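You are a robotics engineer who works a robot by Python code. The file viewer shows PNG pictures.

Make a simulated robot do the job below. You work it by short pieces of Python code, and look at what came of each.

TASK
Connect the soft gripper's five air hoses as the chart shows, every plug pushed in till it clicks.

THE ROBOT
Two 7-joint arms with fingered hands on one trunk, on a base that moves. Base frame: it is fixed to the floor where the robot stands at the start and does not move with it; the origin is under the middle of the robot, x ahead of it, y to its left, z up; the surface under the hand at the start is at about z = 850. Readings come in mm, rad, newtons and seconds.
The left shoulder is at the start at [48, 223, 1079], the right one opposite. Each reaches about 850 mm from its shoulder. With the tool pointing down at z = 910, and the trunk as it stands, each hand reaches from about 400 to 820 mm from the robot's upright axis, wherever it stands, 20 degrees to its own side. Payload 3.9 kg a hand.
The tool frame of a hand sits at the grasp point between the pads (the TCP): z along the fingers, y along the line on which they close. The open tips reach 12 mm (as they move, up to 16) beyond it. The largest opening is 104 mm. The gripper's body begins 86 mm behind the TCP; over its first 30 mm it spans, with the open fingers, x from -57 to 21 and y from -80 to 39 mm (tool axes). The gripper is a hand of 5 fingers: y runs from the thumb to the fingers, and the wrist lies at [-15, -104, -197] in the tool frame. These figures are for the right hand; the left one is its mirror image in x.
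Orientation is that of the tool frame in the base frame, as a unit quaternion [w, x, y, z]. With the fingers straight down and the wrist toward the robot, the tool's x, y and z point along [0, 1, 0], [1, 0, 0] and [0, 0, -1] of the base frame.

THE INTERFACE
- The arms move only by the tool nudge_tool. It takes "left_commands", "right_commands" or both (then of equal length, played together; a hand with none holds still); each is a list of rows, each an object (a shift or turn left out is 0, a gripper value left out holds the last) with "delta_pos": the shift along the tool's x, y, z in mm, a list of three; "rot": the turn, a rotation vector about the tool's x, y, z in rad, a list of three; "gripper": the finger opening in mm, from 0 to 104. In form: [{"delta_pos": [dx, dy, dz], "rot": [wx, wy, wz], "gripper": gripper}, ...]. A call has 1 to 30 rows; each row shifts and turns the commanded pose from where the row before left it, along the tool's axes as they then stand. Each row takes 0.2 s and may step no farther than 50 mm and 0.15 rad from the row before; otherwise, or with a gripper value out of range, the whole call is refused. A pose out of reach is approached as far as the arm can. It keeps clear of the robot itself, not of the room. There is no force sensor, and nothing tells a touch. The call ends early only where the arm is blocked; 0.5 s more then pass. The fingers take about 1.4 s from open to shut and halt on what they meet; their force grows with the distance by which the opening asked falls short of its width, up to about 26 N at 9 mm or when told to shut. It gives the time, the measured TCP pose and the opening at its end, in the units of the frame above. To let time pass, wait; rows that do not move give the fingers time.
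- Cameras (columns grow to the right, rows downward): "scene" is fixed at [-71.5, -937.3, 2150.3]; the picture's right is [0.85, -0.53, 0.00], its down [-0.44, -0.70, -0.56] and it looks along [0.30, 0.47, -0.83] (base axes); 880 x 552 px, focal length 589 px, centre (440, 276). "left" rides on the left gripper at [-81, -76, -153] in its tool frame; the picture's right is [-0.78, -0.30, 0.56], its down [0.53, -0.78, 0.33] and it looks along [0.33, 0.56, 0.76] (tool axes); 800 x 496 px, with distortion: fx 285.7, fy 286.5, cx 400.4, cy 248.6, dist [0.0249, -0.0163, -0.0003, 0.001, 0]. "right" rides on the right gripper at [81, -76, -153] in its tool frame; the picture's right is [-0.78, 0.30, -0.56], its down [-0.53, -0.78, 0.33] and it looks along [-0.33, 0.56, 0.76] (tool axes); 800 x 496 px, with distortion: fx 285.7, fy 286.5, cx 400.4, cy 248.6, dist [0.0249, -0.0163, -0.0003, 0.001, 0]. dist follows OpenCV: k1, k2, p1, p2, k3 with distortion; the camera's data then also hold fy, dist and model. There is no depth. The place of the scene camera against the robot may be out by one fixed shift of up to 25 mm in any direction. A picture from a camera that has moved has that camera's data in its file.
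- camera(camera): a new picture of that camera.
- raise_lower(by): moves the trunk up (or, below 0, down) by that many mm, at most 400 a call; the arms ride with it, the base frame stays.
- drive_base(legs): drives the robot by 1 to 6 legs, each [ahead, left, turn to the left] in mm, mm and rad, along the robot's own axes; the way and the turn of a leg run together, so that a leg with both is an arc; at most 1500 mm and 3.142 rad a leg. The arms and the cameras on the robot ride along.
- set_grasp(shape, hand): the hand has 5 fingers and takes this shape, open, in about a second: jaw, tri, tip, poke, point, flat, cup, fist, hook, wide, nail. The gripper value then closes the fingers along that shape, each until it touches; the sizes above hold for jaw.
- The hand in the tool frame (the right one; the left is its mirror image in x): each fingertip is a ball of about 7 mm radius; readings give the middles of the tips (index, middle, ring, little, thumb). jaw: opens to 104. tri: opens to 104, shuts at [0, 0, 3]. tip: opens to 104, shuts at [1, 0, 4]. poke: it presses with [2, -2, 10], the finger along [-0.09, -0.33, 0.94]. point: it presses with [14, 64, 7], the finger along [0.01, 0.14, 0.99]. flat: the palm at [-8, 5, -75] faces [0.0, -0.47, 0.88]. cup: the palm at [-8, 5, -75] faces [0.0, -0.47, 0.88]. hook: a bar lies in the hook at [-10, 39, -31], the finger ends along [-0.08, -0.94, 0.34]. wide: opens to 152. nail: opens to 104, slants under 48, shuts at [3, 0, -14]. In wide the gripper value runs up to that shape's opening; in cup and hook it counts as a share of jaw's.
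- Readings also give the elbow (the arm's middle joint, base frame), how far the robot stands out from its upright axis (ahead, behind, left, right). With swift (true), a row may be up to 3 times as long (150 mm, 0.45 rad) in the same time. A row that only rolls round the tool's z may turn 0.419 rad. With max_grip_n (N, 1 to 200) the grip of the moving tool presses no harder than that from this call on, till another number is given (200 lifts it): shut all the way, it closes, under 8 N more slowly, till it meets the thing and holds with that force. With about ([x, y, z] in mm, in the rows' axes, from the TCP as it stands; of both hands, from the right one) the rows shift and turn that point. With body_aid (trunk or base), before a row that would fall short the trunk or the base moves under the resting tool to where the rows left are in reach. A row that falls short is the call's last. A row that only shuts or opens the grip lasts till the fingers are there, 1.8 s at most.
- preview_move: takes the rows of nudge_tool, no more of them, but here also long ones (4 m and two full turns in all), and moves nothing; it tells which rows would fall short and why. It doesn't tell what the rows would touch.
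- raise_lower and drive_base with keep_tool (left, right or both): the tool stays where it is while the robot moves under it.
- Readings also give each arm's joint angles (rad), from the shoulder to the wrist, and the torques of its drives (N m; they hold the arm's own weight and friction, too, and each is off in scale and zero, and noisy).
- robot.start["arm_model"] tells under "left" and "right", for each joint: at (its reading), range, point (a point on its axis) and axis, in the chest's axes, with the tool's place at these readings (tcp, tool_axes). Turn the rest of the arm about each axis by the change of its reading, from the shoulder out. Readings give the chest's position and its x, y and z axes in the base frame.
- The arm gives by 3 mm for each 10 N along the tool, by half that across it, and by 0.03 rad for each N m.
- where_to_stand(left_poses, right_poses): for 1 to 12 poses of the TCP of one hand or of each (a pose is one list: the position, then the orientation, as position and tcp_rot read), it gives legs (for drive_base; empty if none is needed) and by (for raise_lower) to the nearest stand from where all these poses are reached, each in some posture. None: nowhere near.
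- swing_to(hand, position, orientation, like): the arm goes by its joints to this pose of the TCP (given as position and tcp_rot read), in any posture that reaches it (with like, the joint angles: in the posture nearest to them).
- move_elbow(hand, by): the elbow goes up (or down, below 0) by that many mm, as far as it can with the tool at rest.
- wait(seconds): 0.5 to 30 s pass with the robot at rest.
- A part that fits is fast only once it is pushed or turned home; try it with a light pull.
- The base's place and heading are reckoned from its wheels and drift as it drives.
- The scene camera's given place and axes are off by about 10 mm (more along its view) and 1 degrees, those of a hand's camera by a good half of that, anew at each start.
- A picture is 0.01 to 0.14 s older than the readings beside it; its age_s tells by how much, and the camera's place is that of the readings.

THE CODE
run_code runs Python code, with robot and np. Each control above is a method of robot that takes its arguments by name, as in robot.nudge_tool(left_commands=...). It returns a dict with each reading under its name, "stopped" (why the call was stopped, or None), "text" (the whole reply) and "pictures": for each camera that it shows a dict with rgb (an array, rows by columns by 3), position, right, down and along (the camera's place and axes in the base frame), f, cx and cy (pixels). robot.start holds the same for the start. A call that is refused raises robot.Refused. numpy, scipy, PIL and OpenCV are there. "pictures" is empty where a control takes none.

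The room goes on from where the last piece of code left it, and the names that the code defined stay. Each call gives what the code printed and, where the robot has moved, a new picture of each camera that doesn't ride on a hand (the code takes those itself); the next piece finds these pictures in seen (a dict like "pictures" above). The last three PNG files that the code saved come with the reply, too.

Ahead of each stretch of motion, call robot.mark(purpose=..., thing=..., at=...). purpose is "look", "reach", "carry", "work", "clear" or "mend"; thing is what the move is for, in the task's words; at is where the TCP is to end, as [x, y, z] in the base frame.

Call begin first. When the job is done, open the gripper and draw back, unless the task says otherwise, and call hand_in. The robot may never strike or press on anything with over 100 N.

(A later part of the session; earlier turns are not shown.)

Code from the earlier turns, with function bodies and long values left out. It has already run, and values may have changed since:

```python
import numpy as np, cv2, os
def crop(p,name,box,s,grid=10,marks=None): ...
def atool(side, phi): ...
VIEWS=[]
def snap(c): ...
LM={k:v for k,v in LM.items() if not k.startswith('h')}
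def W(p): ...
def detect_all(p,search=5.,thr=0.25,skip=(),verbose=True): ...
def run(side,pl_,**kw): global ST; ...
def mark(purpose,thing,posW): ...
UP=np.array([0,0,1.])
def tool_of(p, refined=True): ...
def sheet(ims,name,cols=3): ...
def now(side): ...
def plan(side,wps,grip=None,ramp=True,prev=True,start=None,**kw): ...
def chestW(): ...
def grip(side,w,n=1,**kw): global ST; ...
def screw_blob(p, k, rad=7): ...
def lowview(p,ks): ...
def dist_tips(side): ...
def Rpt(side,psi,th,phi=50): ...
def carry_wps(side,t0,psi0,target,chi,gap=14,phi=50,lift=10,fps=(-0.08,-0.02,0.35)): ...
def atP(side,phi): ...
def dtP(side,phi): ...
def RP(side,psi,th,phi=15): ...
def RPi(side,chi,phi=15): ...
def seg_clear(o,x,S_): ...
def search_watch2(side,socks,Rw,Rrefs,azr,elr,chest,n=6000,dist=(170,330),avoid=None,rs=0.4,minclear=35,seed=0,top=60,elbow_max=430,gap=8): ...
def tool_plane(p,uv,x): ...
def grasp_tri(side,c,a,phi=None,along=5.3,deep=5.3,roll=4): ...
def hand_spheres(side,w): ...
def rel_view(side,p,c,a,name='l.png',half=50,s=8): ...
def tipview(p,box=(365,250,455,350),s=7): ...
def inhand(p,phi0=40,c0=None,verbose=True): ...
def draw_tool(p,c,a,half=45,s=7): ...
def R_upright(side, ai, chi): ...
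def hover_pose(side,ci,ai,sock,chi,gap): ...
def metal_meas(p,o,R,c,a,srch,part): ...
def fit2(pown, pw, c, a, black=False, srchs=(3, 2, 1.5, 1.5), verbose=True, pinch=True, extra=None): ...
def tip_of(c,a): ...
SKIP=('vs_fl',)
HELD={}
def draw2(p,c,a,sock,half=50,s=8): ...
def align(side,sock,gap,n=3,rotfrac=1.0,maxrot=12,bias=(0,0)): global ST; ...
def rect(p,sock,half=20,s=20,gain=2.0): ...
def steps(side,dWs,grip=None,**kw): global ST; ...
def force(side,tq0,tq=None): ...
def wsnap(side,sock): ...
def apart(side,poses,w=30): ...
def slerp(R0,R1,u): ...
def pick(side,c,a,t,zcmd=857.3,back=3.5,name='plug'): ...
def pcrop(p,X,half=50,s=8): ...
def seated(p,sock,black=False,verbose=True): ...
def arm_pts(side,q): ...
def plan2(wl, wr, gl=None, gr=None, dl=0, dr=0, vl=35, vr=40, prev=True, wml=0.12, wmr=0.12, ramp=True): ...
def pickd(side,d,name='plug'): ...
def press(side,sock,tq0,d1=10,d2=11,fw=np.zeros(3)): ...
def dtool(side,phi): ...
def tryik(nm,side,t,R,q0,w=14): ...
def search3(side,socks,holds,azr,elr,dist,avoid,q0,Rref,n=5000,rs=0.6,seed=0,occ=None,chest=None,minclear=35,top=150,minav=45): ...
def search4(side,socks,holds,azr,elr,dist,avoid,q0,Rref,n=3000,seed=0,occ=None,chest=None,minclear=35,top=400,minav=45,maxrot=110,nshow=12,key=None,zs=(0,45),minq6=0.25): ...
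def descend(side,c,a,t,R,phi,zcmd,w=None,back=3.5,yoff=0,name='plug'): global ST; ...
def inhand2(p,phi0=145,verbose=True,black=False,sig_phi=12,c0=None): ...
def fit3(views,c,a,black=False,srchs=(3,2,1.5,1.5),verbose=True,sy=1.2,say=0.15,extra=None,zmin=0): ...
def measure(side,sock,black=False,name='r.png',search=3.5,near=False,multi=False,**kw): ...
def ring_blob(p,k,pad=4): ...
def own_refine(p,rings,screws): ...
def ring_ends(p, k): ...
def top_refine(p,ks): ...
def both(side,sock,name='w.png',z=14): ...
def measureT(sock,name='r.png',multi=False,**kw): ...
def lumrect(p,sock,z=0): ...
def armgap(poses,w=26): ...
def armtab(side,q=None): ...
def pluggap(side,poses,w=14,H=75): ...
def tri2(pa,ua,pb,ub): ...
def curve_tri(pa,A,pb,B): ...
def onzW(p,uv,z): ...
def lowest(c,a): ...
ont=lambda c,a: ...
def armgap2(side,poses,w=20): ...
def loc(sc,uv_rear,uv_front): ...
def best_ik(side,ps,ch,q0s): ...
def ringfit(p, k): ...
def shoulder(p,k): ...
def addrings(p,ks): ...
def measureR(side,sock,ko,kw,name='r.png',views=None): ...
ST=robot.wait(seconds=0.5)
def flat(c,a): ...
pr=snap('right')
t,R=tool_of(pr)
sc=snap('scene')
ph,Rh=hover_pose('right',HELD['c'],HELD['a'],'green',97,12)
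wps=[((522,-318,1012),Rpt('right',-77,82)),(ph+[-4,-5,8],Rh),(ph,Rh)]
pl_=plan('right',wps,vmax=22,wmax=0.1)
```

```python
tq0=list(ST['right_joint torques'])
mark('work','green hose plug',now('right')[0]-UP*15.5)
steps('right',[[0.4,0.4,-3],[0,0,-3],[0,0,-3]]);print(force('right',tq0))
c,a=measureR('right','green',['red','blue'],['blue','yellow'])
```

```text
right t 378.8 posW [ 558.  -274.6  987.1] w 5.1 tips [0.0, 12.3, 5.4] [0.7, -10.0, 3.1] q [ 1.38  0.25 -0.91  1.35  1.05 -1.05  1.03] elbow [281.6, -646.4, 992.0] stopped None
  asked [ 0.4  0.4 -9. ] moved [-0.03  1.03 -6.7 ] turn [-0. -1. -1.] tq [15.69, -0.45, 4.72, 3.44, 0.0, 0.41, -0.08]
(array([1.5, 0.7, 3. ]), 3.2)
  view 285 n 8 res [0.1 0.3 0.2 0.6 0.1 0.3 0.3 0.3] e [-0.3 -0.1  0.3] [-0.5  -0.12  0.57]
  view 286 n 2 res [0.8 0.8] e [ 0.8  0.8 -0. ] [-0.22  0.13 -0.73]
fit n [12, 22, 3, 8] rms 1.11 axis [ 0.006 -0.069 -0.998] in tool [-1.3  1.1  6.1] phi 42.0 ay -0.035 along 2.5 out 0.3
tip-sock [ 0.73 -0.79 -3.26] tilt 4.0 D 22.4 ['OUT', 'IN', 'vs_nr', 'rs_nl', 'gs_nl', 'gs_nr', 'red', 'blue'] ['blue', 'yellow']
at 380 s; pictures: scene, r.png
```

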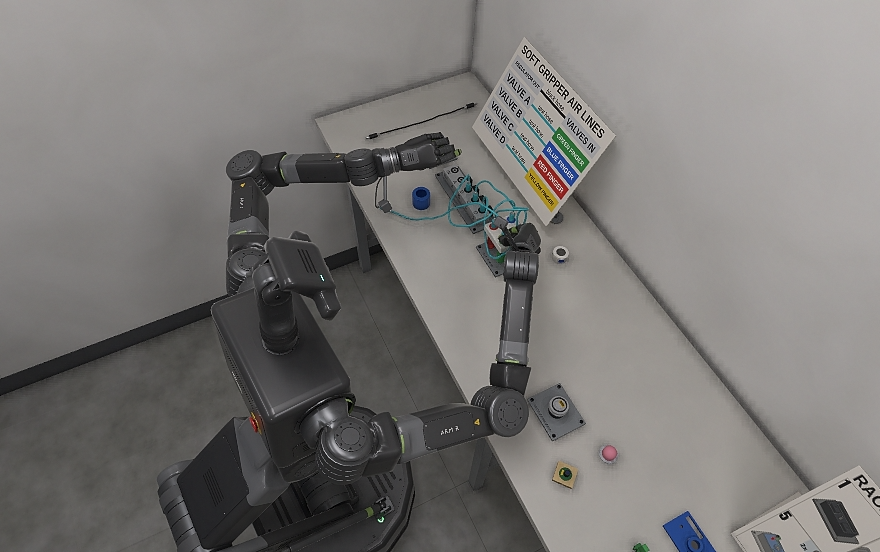

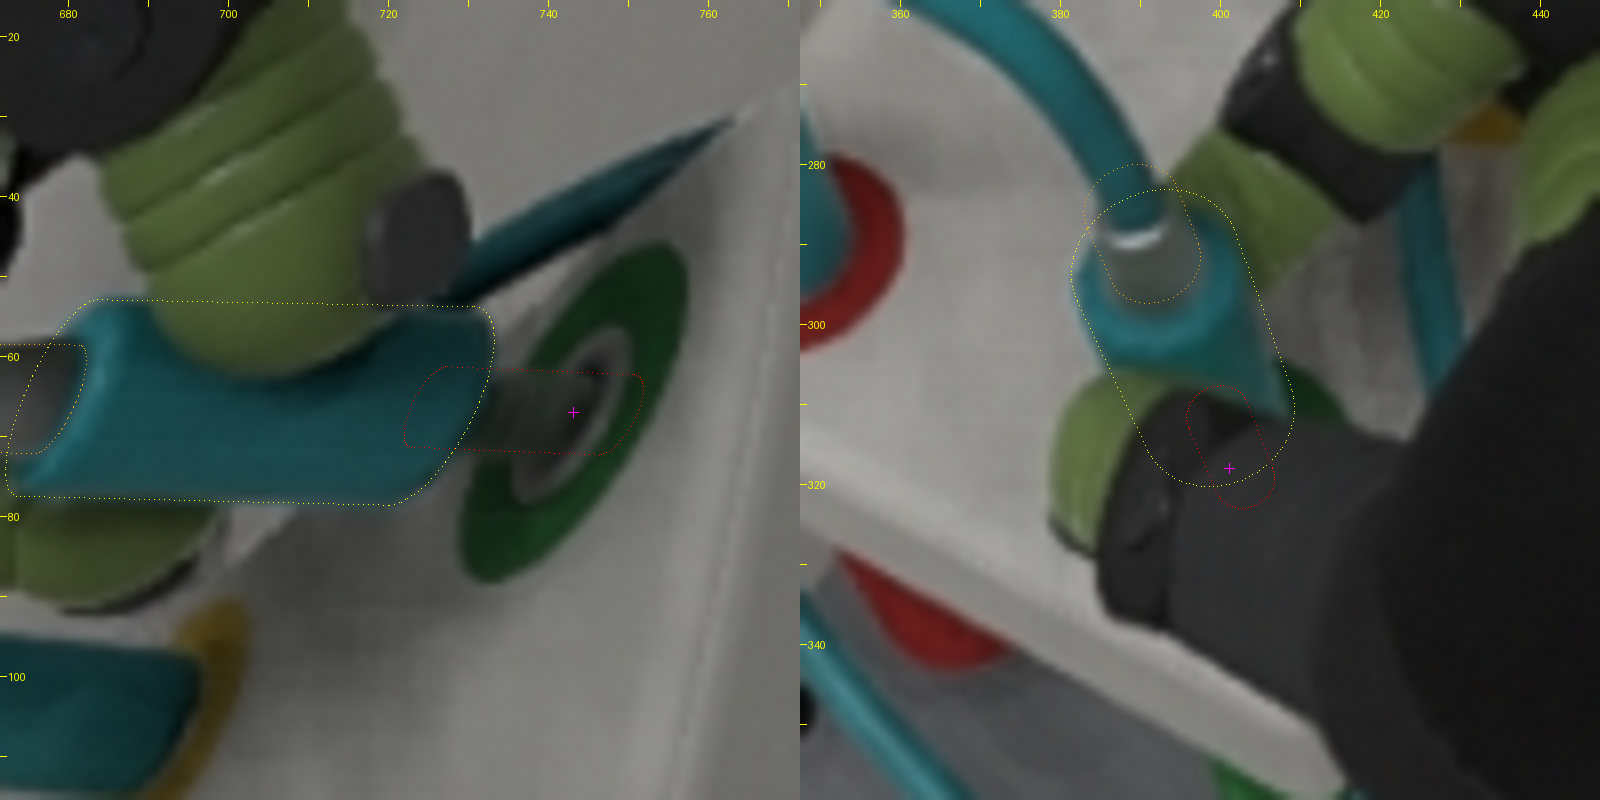

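```python
steps('right',[[0,-0.6,-3],[0,-0.3,-3.5],[0,0,-3.5]],max_grip_n=17);print(force('right',tq0))
c,a=measureR('right','green',['red','blue'],['blue','yellow'])
```

```text
right t 380.7 posW [ 558.6 -276.3  981.1] w 3.7 tips [2.3, 11.6, 4.8] [2.4, -10.6, 3.2] q [ 1.37  0.25 -0.91  1.36  1.05 -1.03  1.03] elbow [278.9, -648.0, 984.9] stopped None
  asked [  0.   -0.9 -10. ] moved [-0.11 -0.13 -5.51] turn [ 6. -7.  1.] tq [12.24, -0.76, 2.37, 1.72, -0.09, -0.45, -0.34]
(array([-1.3, -2. ,  9.3]), 8.9)
  view 287 n 9 res [0.3 0.5 0.3 0.6 1.8 0.2 0.6 0.6 0.3] e [-0.2  0.3  0.5] [ 0.42 -0.78  0.2 ]
  view 288 n 2 res [1.3 1.2] e [1.1 0.8 0.1] [-0.48  0.29 -0.97]
fit n [15, 22, 0, 8] rms 1.06 axis [ 0.041 -0.047 -0.998] in tool [-0.   0.4  5.9] phi 42.8 ay -0.005 along 3.0 out -0.3
tip-sock [ 1.08 -0.69 -7.68] tilt 3.6 D 22.3 ['OUT', 'IN', 'vs_nr', 'rs_nl', 'rs_fr', 'gs_nl', 'gs_nr', 'red', 'blue'] ['blue', 'yellow']
at 381 s; pictures: scene, r.png
```

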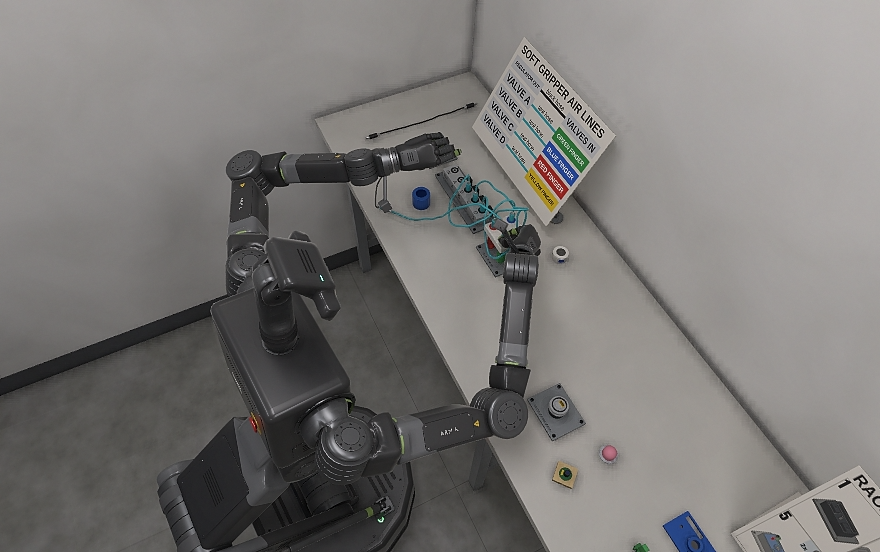

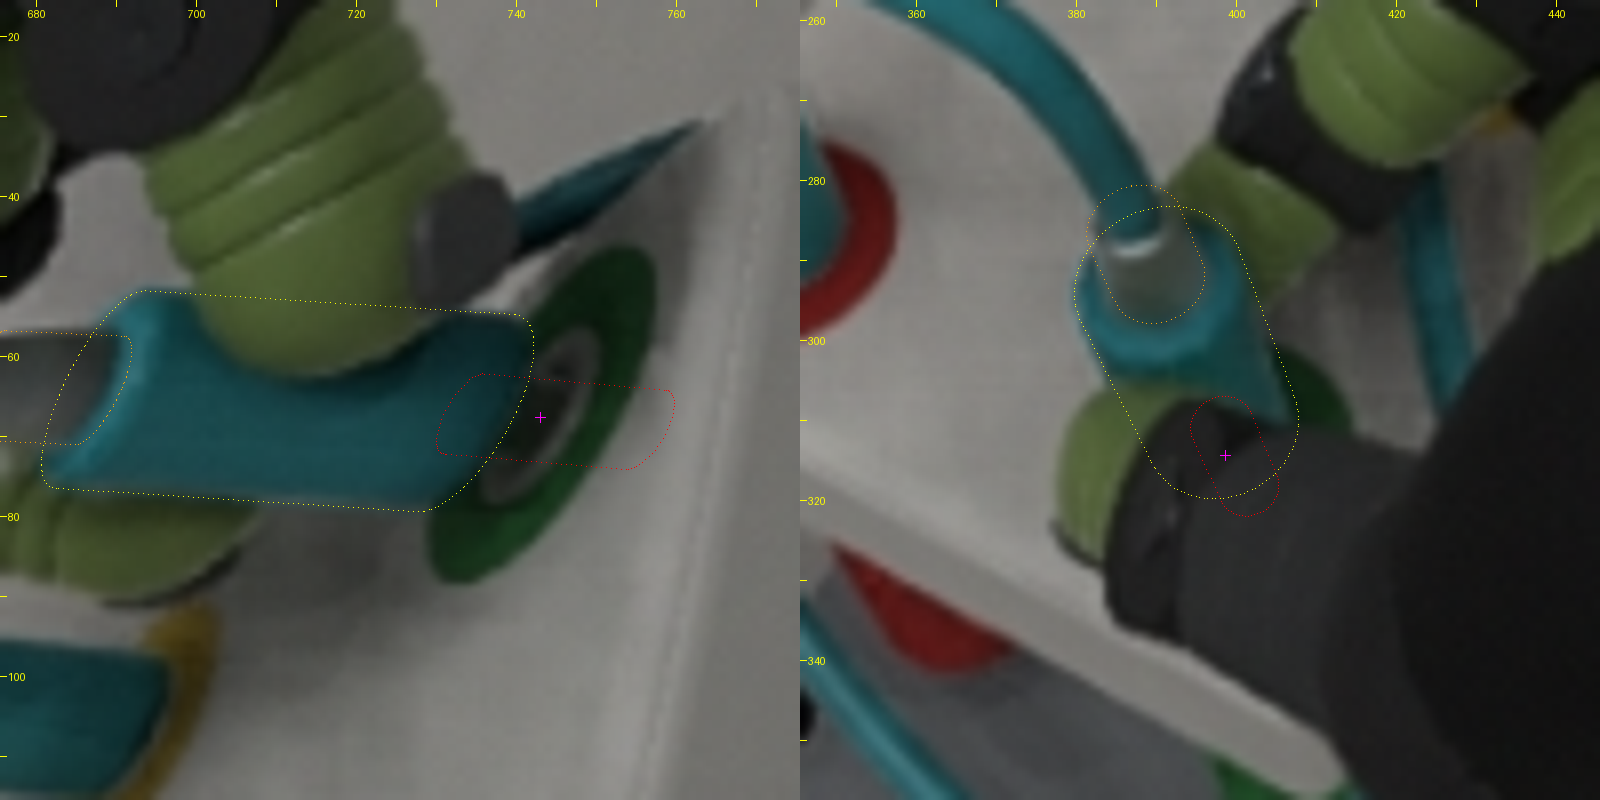

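```python
steps('right',[[0,-0.6,-3.5],[0,-0.4,-3.5],[0,0,-3.5],[0,0,-3.5],[0,0,0]],max_grip_n=22);print(force('right',tq0))
c,a=measureR('right','green',['red','blue'],['blue','yellow'])
pw_home=HELD['views'][1]
```

```text
right t 381.8 posW [ 558.7 -277.   975.5] w 4.0 tips [2.3, 11.6, 4.8] [3.6, -9.6, 3.1] q [ 1.36  0.27 -0.93  1.37  1.05 -1.    1.03] elbow [276.5, -650.9, 983.2] stopped None
  asked [  0.  -1. -14.] moved [ 0.04 -0.38 -5.77] turn [11. -7.  1.] tq [6.73, -0.02, -2.53, 1.03, 0.14, -2.5, -0.61]
(array([ 3.6, -0.2, 18.4]), 18.5)
  view 289 n 9 res [0.2 0.9 1.9 0.3 0.8 0.4 0.3 0.3 0.1] e [-0.2  2.3  1. ] [ 0.55 -0.32  0.29]
  view 290 n 1 res [0.1] e [-0.8 -1.2  0.4] [-0.39  0.41  0.49]
fit n [13, 12, 0, 10] rms 0.82 axis [ 0.046 -0.036 -0.998] in tool [0.1 0.9 5.2] phi 42.9 ay -0.007 along 2.9 out -1.0
tip-sock [  1.7   -1.58 -13.23] tilt 3.3 D 21.3 ['OUT', 'IN', 'vs_nl', 'vs_nr', 'rs_nl', 'gs_nl', 'gs_nr', 'red', 'blue'] ['blue']
at 382 s; pictures: scene, r.png
```

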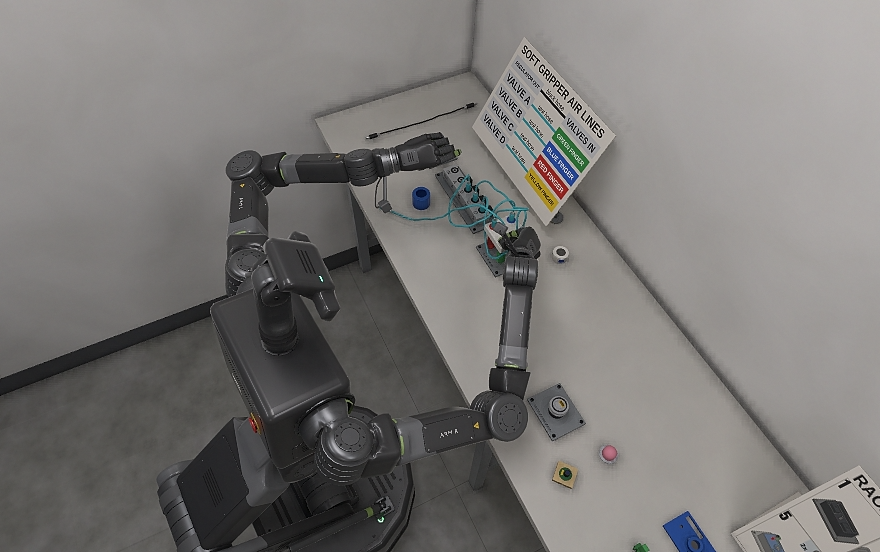

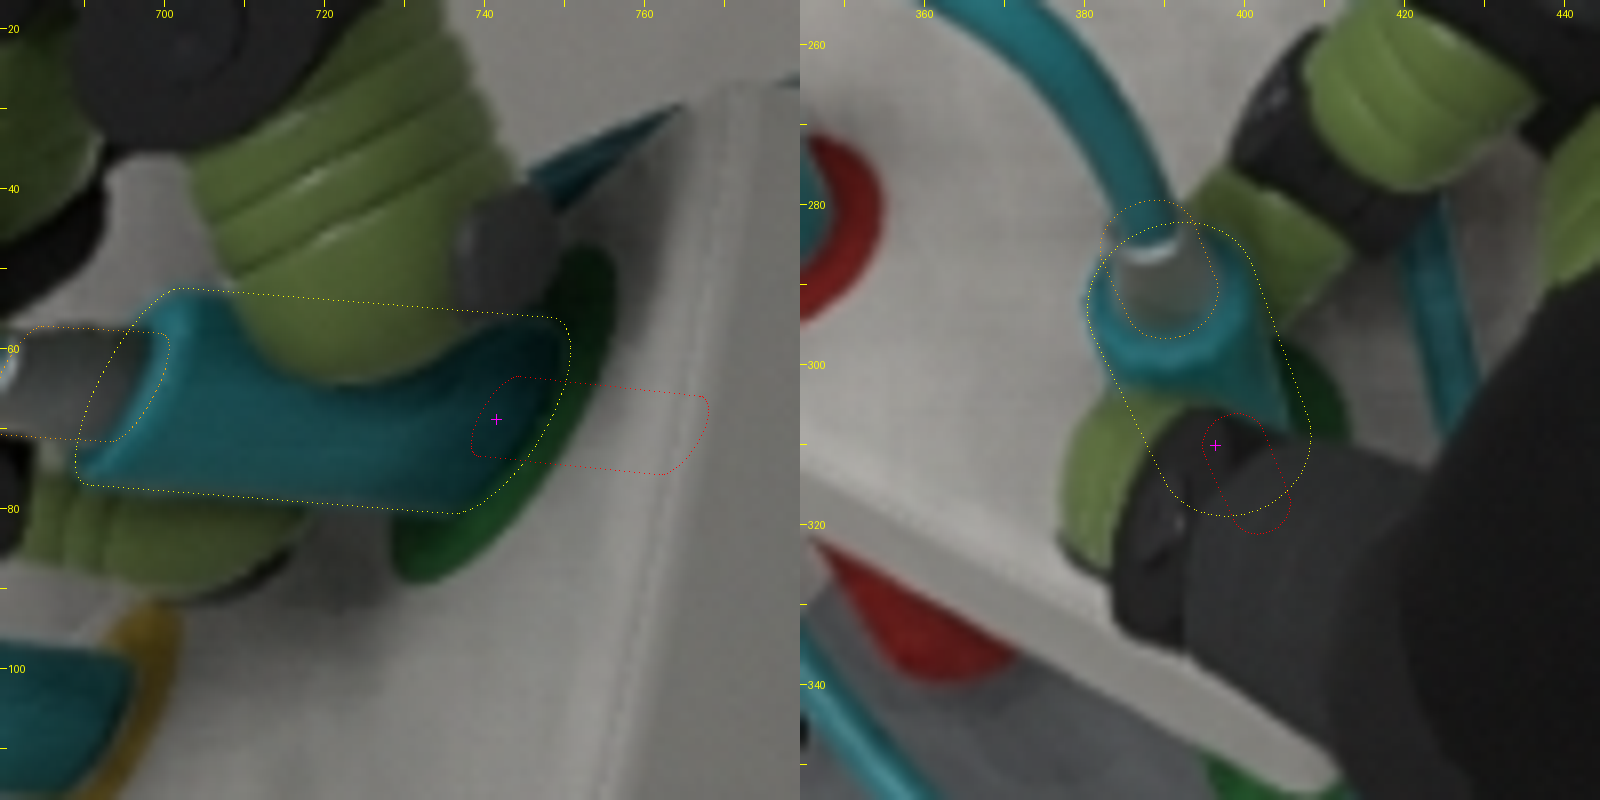

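```python
mark('work','green hose plug',now('right')[0]+UP*3)
steps('right',[[0,0.5,8],[0,0.5,8],[0,0,6],[0,0,5],[0,0,0]],max_grip_n=15);print(force('right',tq0),dist_tips('right'))
pw=snap('left');P=LM['green']
sheet([crop(pw_home,None,(680,30,780,110),8),crop(pw,None,(680,30,780,110),8)],'r.png')
```

```text
right t 383.3 posW [ 558.7 -275.2  988.1] w 3.0 tips [3.0, 6.8, 3.5] [-3.1, -7.2, 1.5] q [ 1.4   0.25 -0.92  1.36  1.06 -1.04  1.04] elbow [280.8, -645.4, 993.3] stopped None
  asked [ 0.  1. 27.] moved [ 0.21  1.65 13.91] turn [-18.  16.  -2.] tq [20.03, -0.89, 7.56, 4.22, -0.01, 1.74, 0.11]
(array([-0.7,  0. , -3.7]), -3.7) 15.4
at 383 s; pictures: scene, r.png
```

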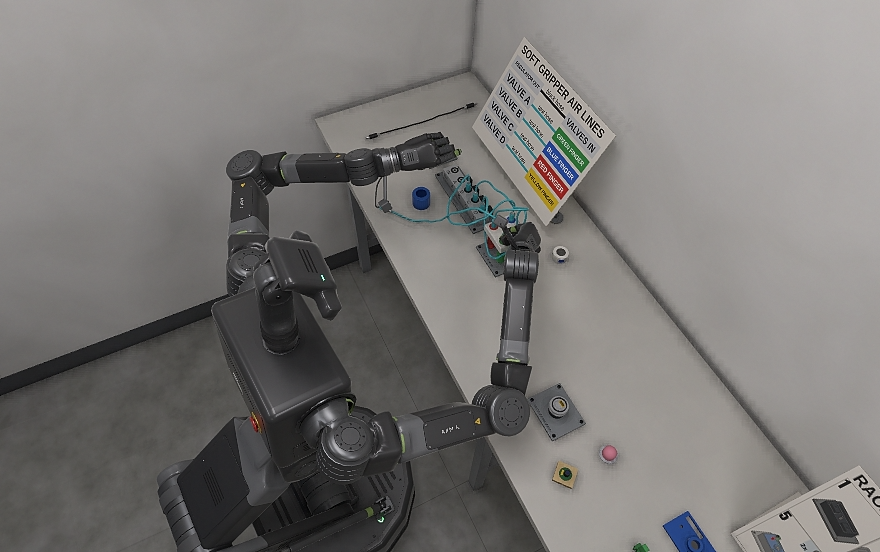

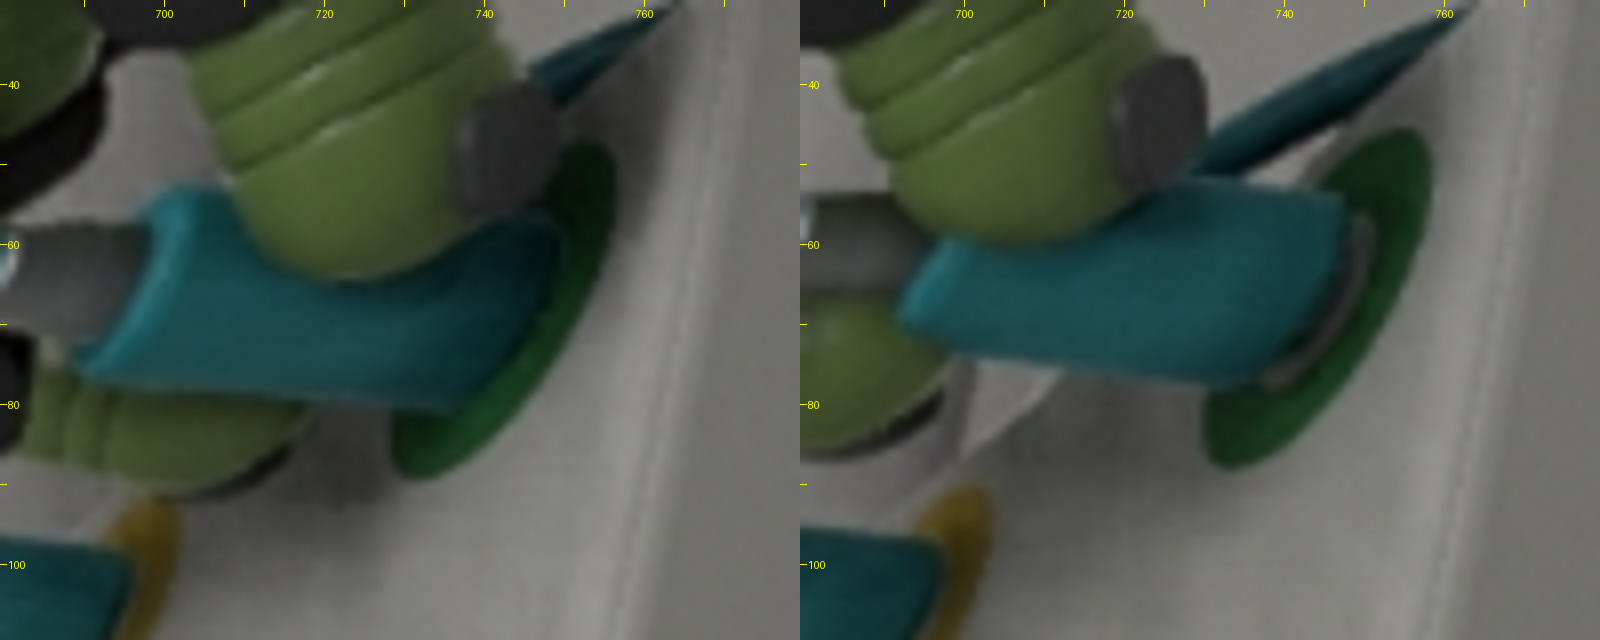

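```python
po=snap('right');pw=snap('left')
sheet([crop(pw,None,(660,10,780,130),8),crop(po,None,(340,250,460,370),8)],'r.png')
```

```text
at 383 s; pictures: r.png
```

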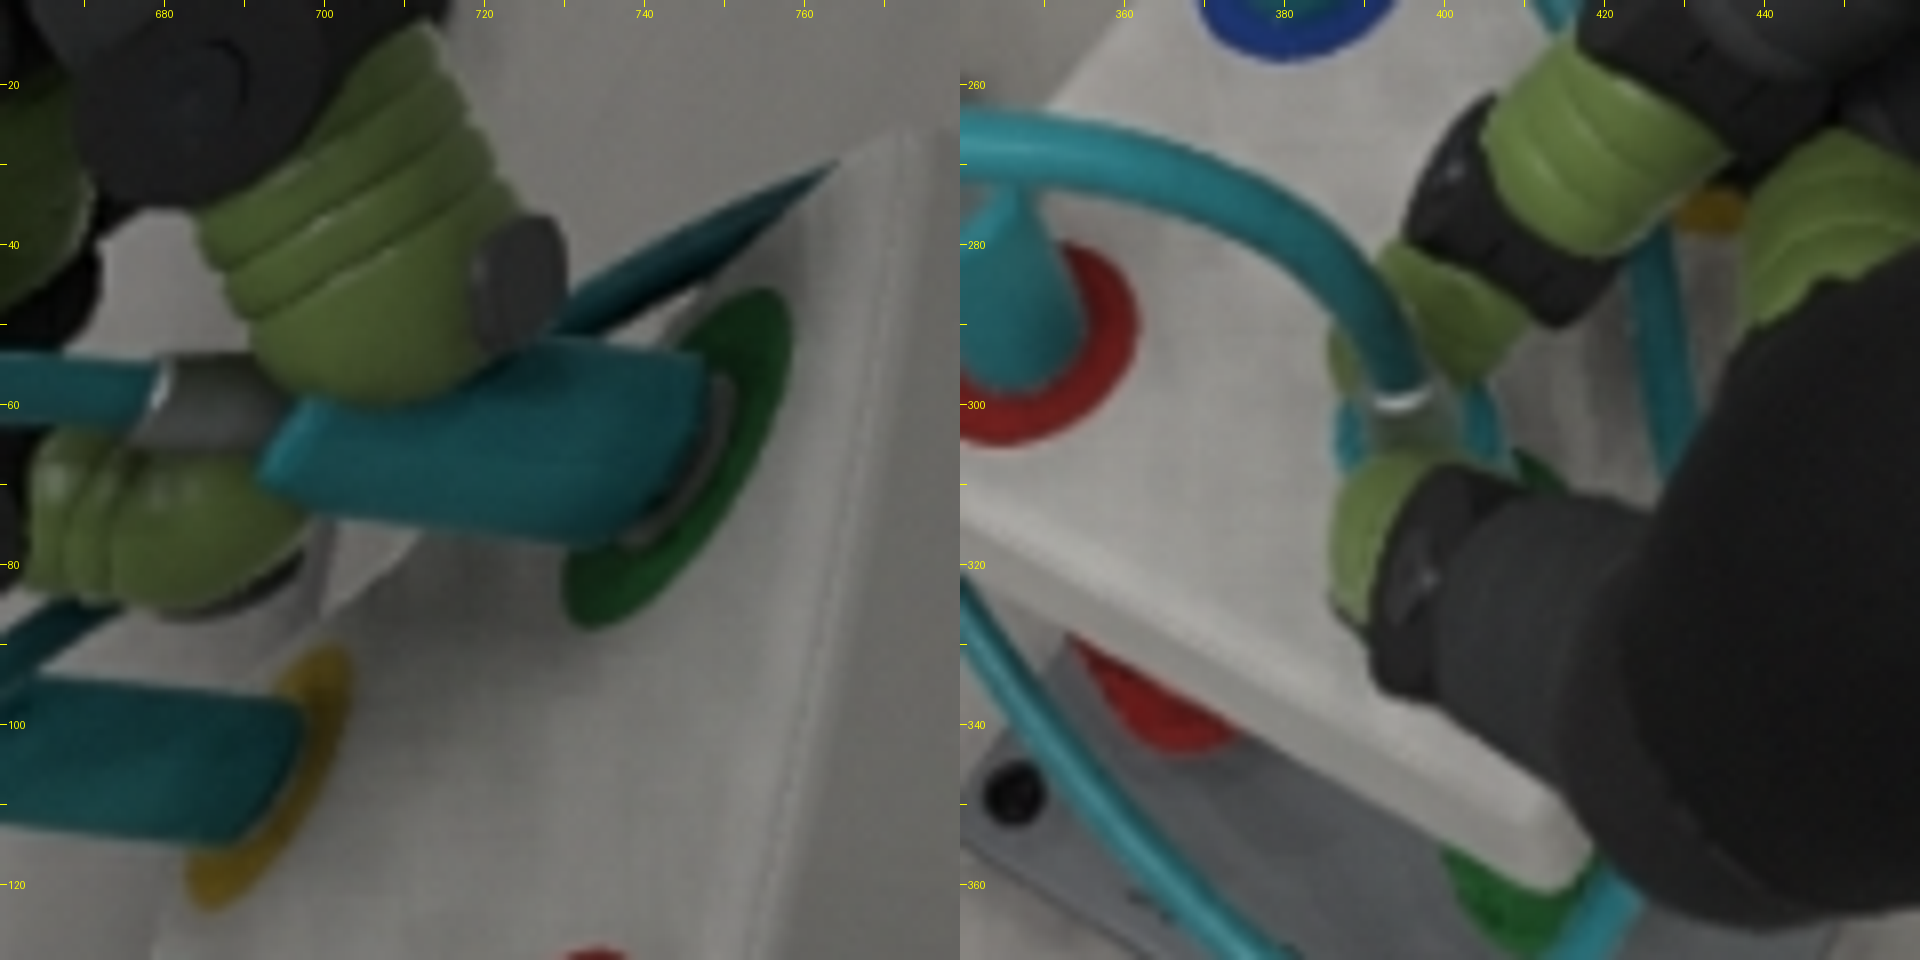

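```python
mark('mend','green hose plug',now('right')[0]-UP*12)
steps('right',[[0,0,0],[0,0,0],[0.2,0.3,-4],[0,0,-5],[0,0,-4]],grip=[16,22,22,22,22])
po=snap('right');pw=snap('left')
for p,ks in((po,['red','blue']),(pw,['blue','yellow'])):
    prev=[q for q in VIEWS[:p['id']] if q['cam']==p['cam'] and q.get('obs')];p['e']=prev[-1]['e'].copy()
    detect_all(p,3.5,skip=SKIP+('green',),verbose=False);addrings(p,ks)
c,a=seated([pw,po],'green');t,R=tool_of(po);T=np.array(ST['right_fingertips']);m=t+R@T[[0,4]].mean(0);print('tips mid - plug',(m-c).round(1),'in tool',((c-t)@R).round(1))
sheet([draw2(pw,c,a,LM['green']),draw2(po,c,a,LM['green'])],'r.png');tq1=list(ST['right_joint torques'])
```

```text
right t 385.7 posW [ 558.1 -275.1  976.2] w 24.7 tips [0.4, 18.3, 4.2] [0.7, -18.9, 2.5] q [ 1.37  0.26 -0.93  1.36  1.05 -1.03  1.04] elbow [282.0, -649.4, 988.2] stopped None
  asked [  0.2   0.3 -13. ] moved [ -1.13  -1.03 -12.43] turn [ 1. -1.  1.] tq [17.29, -0.59, 5.63, 3.44, 0.0, 0.87, -0.04]
  view 294 n 10 res [0.4 0.5 0.1 0.5 1.  0.8 2.1 0.7 0.5 0.5] e [1.  0.7 0.6] [ 0.   -0.75  1.33]
  view 295 n 1 res [0.1] e [-0.8  0.5  0.9] [ 0.26  0.63 -0.09]
green gap 2.89 axis [ 0.021  0.003 -1.   ]
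tips mid - plug [-0.6  0.1 -0.5] in tool [0.7 0.3 2.9]
at 386 s; pictures: scene, r.png
```

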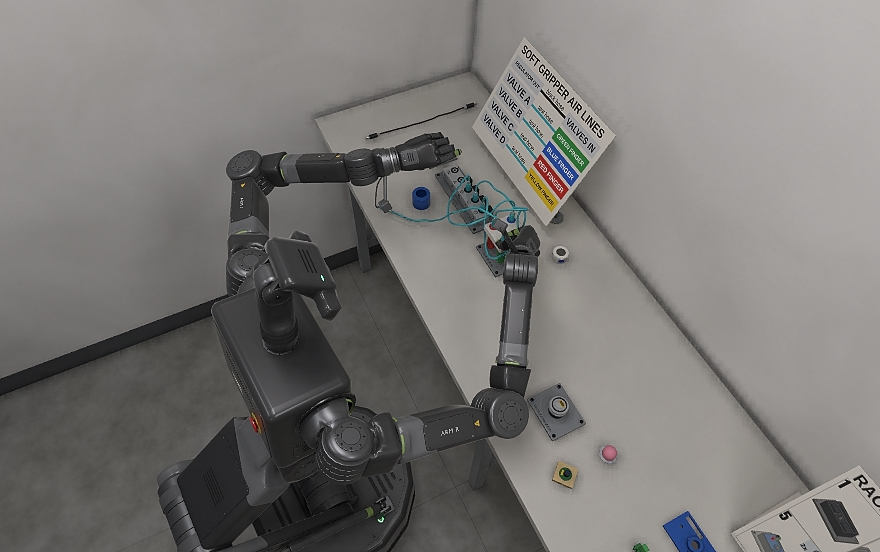

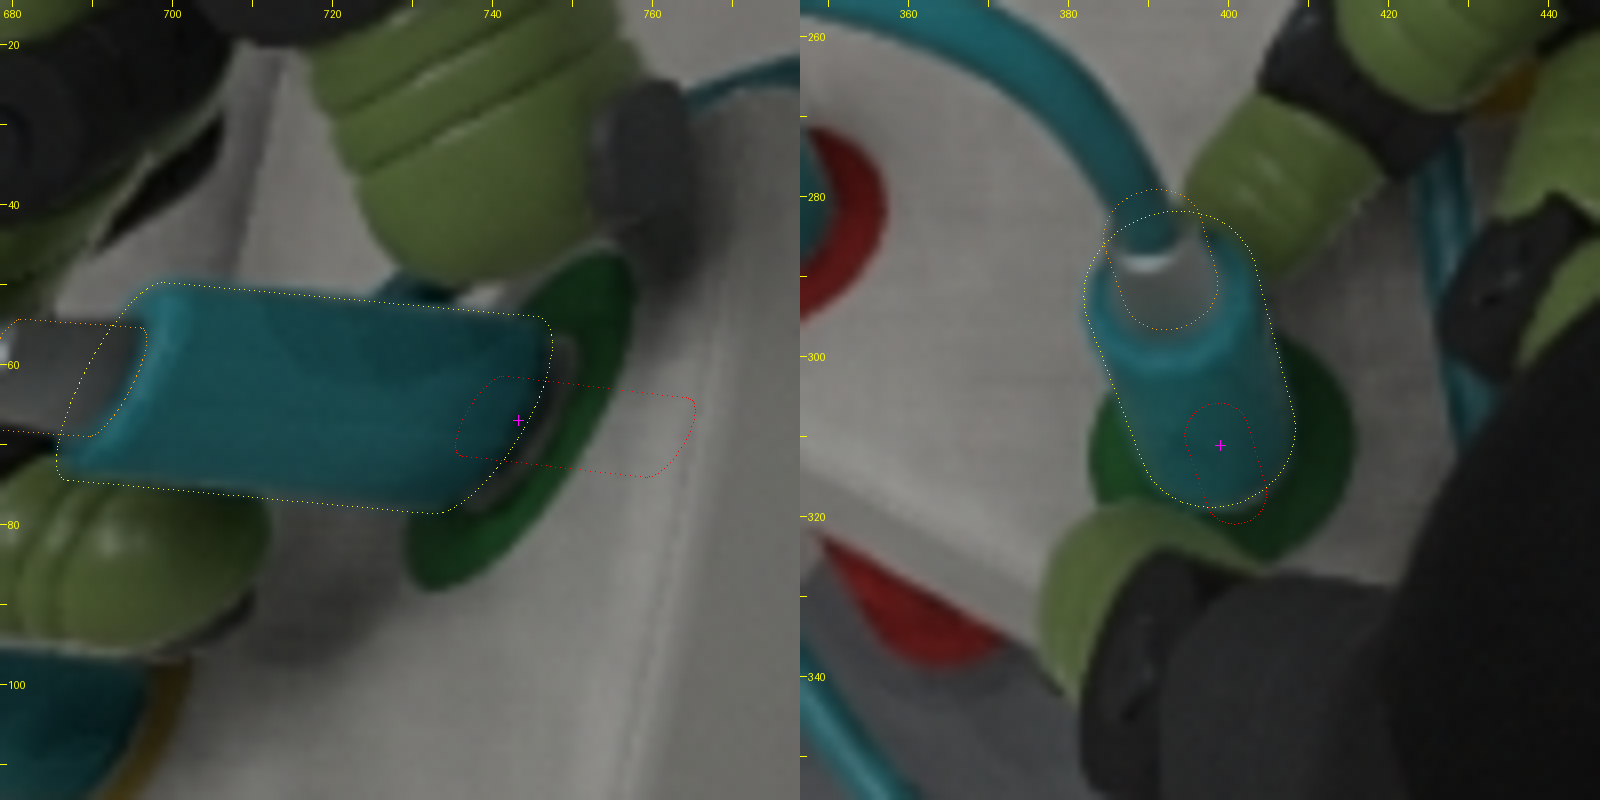

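```python
mark('mend','green hose plug',now('right')[0]+UP*16)
steps('right',[[-0.2,-1.0,3]])
grip('right',0,n=4,max_grip_n=13);print('D',dist_tips('right'));tq1=list(ST['right_joint torques']);print(force('right',tq0))
c,a=measureR('right','green',['red','blue'],['blue','yellow'])
```

```text
right t 386.4 posW [ 559.4 -278.2  979.6] w 23.2 tips [-0.5, 15.7, 4.2] [0.7, -18.9, 2.5] q [ 1.38  0.26 -0.92  1.36  1.06 -1.03  1.04] elbow [283.4, -648.3, 987.3] stopped None
  asked [-0.2 -1.   3. ] moved [-0.03 -0.26  3.24] turn [-1.  2. -1.] tq [17.5, -1.05, 5.81, 3.36, 0.0, 1.0, -0.04]
right t 388.6 posW [ 559.9 -278.3  979.4] w 7.7 tips [1.1, 11.3, 4.2] [0.1, -11.2, 2.8] q [ 1.38  0.26 -0.92  1.36  1.06 -1.03  1.04] elbow [283.4, -648.3, 987.3] stopped None
D 22.6
(array([ 2.1, -0.6,  0.7]), 0.7)
  view 296 n 9 res [0.3 0.5 0.2 1.  3.  0.3 0.4 0.3 0.2] e [1.5 1.  0.6] [ 0.91 -0.45  0.92]
  view 297 n 2 res [0.3 0.2] e [-1.1  0.7  0.5] [ 0.47  0.44 -0.08]
fit n [11, 20, 0, 8] rms 0.81 axis [ 0.086 -0.056 -0.995] in tool [-0.4 -0.2  6.2] phi 42.3 ay 0.047 along 2.5 out 1.3
tip-sock [  1.73  -1.4  -10.16] tilt 5.9 D 22.6 ['OUT', 'IN', 'vs_nr', 'rs_nl', 'rs_fr', 'gs_nl', 'gs_nr', 'red', 'blue'] ['blue', 'yellow']
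at 389 s; pictures: scene, r.png
```

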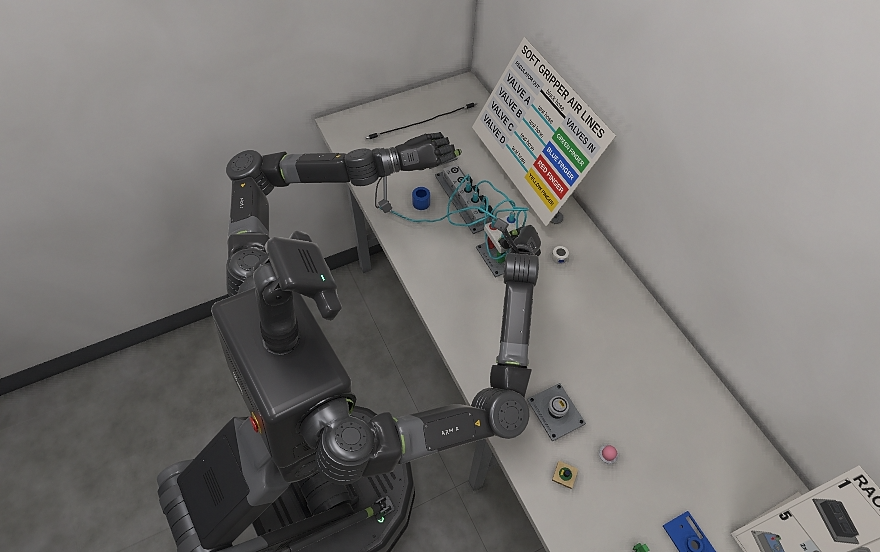

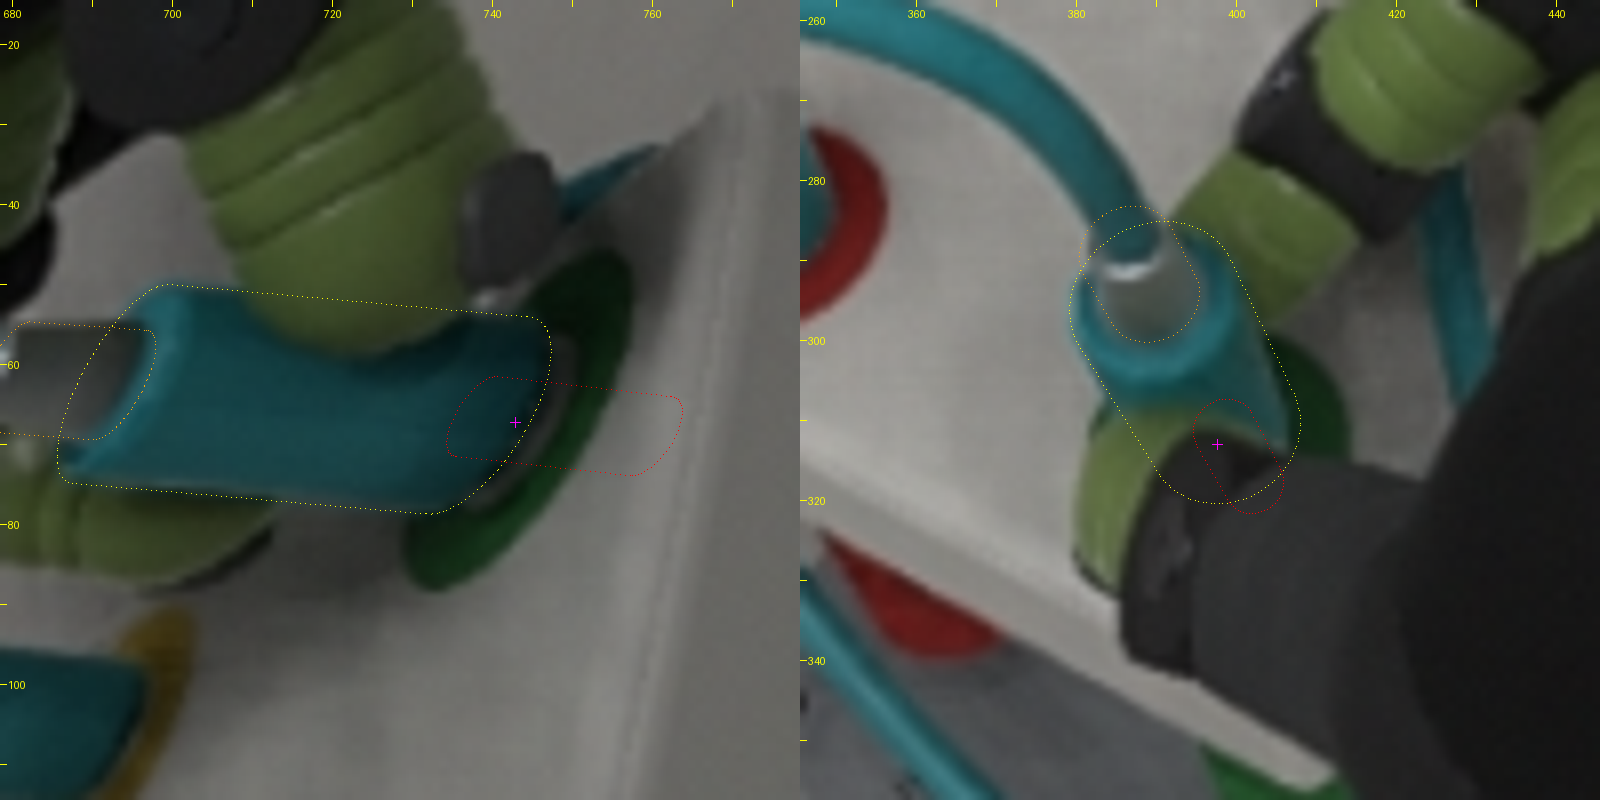

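```python
ims=[];LOG=[]
def watch(side,sock,box,s=8):
    other='left' if side=='right' else 'right'
    pw=snap(other);ims.append(crop(pw,None,box,s));return pw
box=(670,35,770,100)
watch('right','green',box,6)
for k in range(2):
    steps('right',[[0,0,2.5],[0,0,2.5]]);print(force('right',tq1),dist_tips('right'));watch('right','green',box,6)
sheet(ims,'r.png')
```

```text
right t 389.2 posW [ 559.2 -276.1  979.1] w 7.3 tips [1.1, 11.3, 4.2] [-1.2, -12.1, 2.8] q [ 1.38  0.26 -0.92  1.36  1.06 -1.04  1.04] elbow [280.7, -648.7, 991.1] stopped None
  asked [0. 0. 5.] moved [ 0.54 -0.33  2.2 ] turn [-5.  3.  0.] tq [21.08, -2.58, 8.21, 5.04, 0.51, 1.9, 0.19]
(array([-2.1, -1.4, -6.2]), -6.5) 23.6
right t 390.1 posW [ 559.4 -280.6  993.8] w 6.0 tips [1.6, 3.7, 2.1] [-1.9, -4.9, 0.8] q [ 1.4   0.26 -0.91  1.36  1.06 -1.05  1.04] elbow [285.0, -648.3, 993.0] stopped None
  asked [0. 0. 5.] moved [ 1.23 -2.32 12.51] turn [  9. -10.  -4.] tq [16.75, -4.78, 4.72, 4.56, 1.0, 1.14, -0.05]
(array([-2.2, -6.3,  1.1]), 0.2) 9.4
at 390 s; pictures: scene, r.png
```

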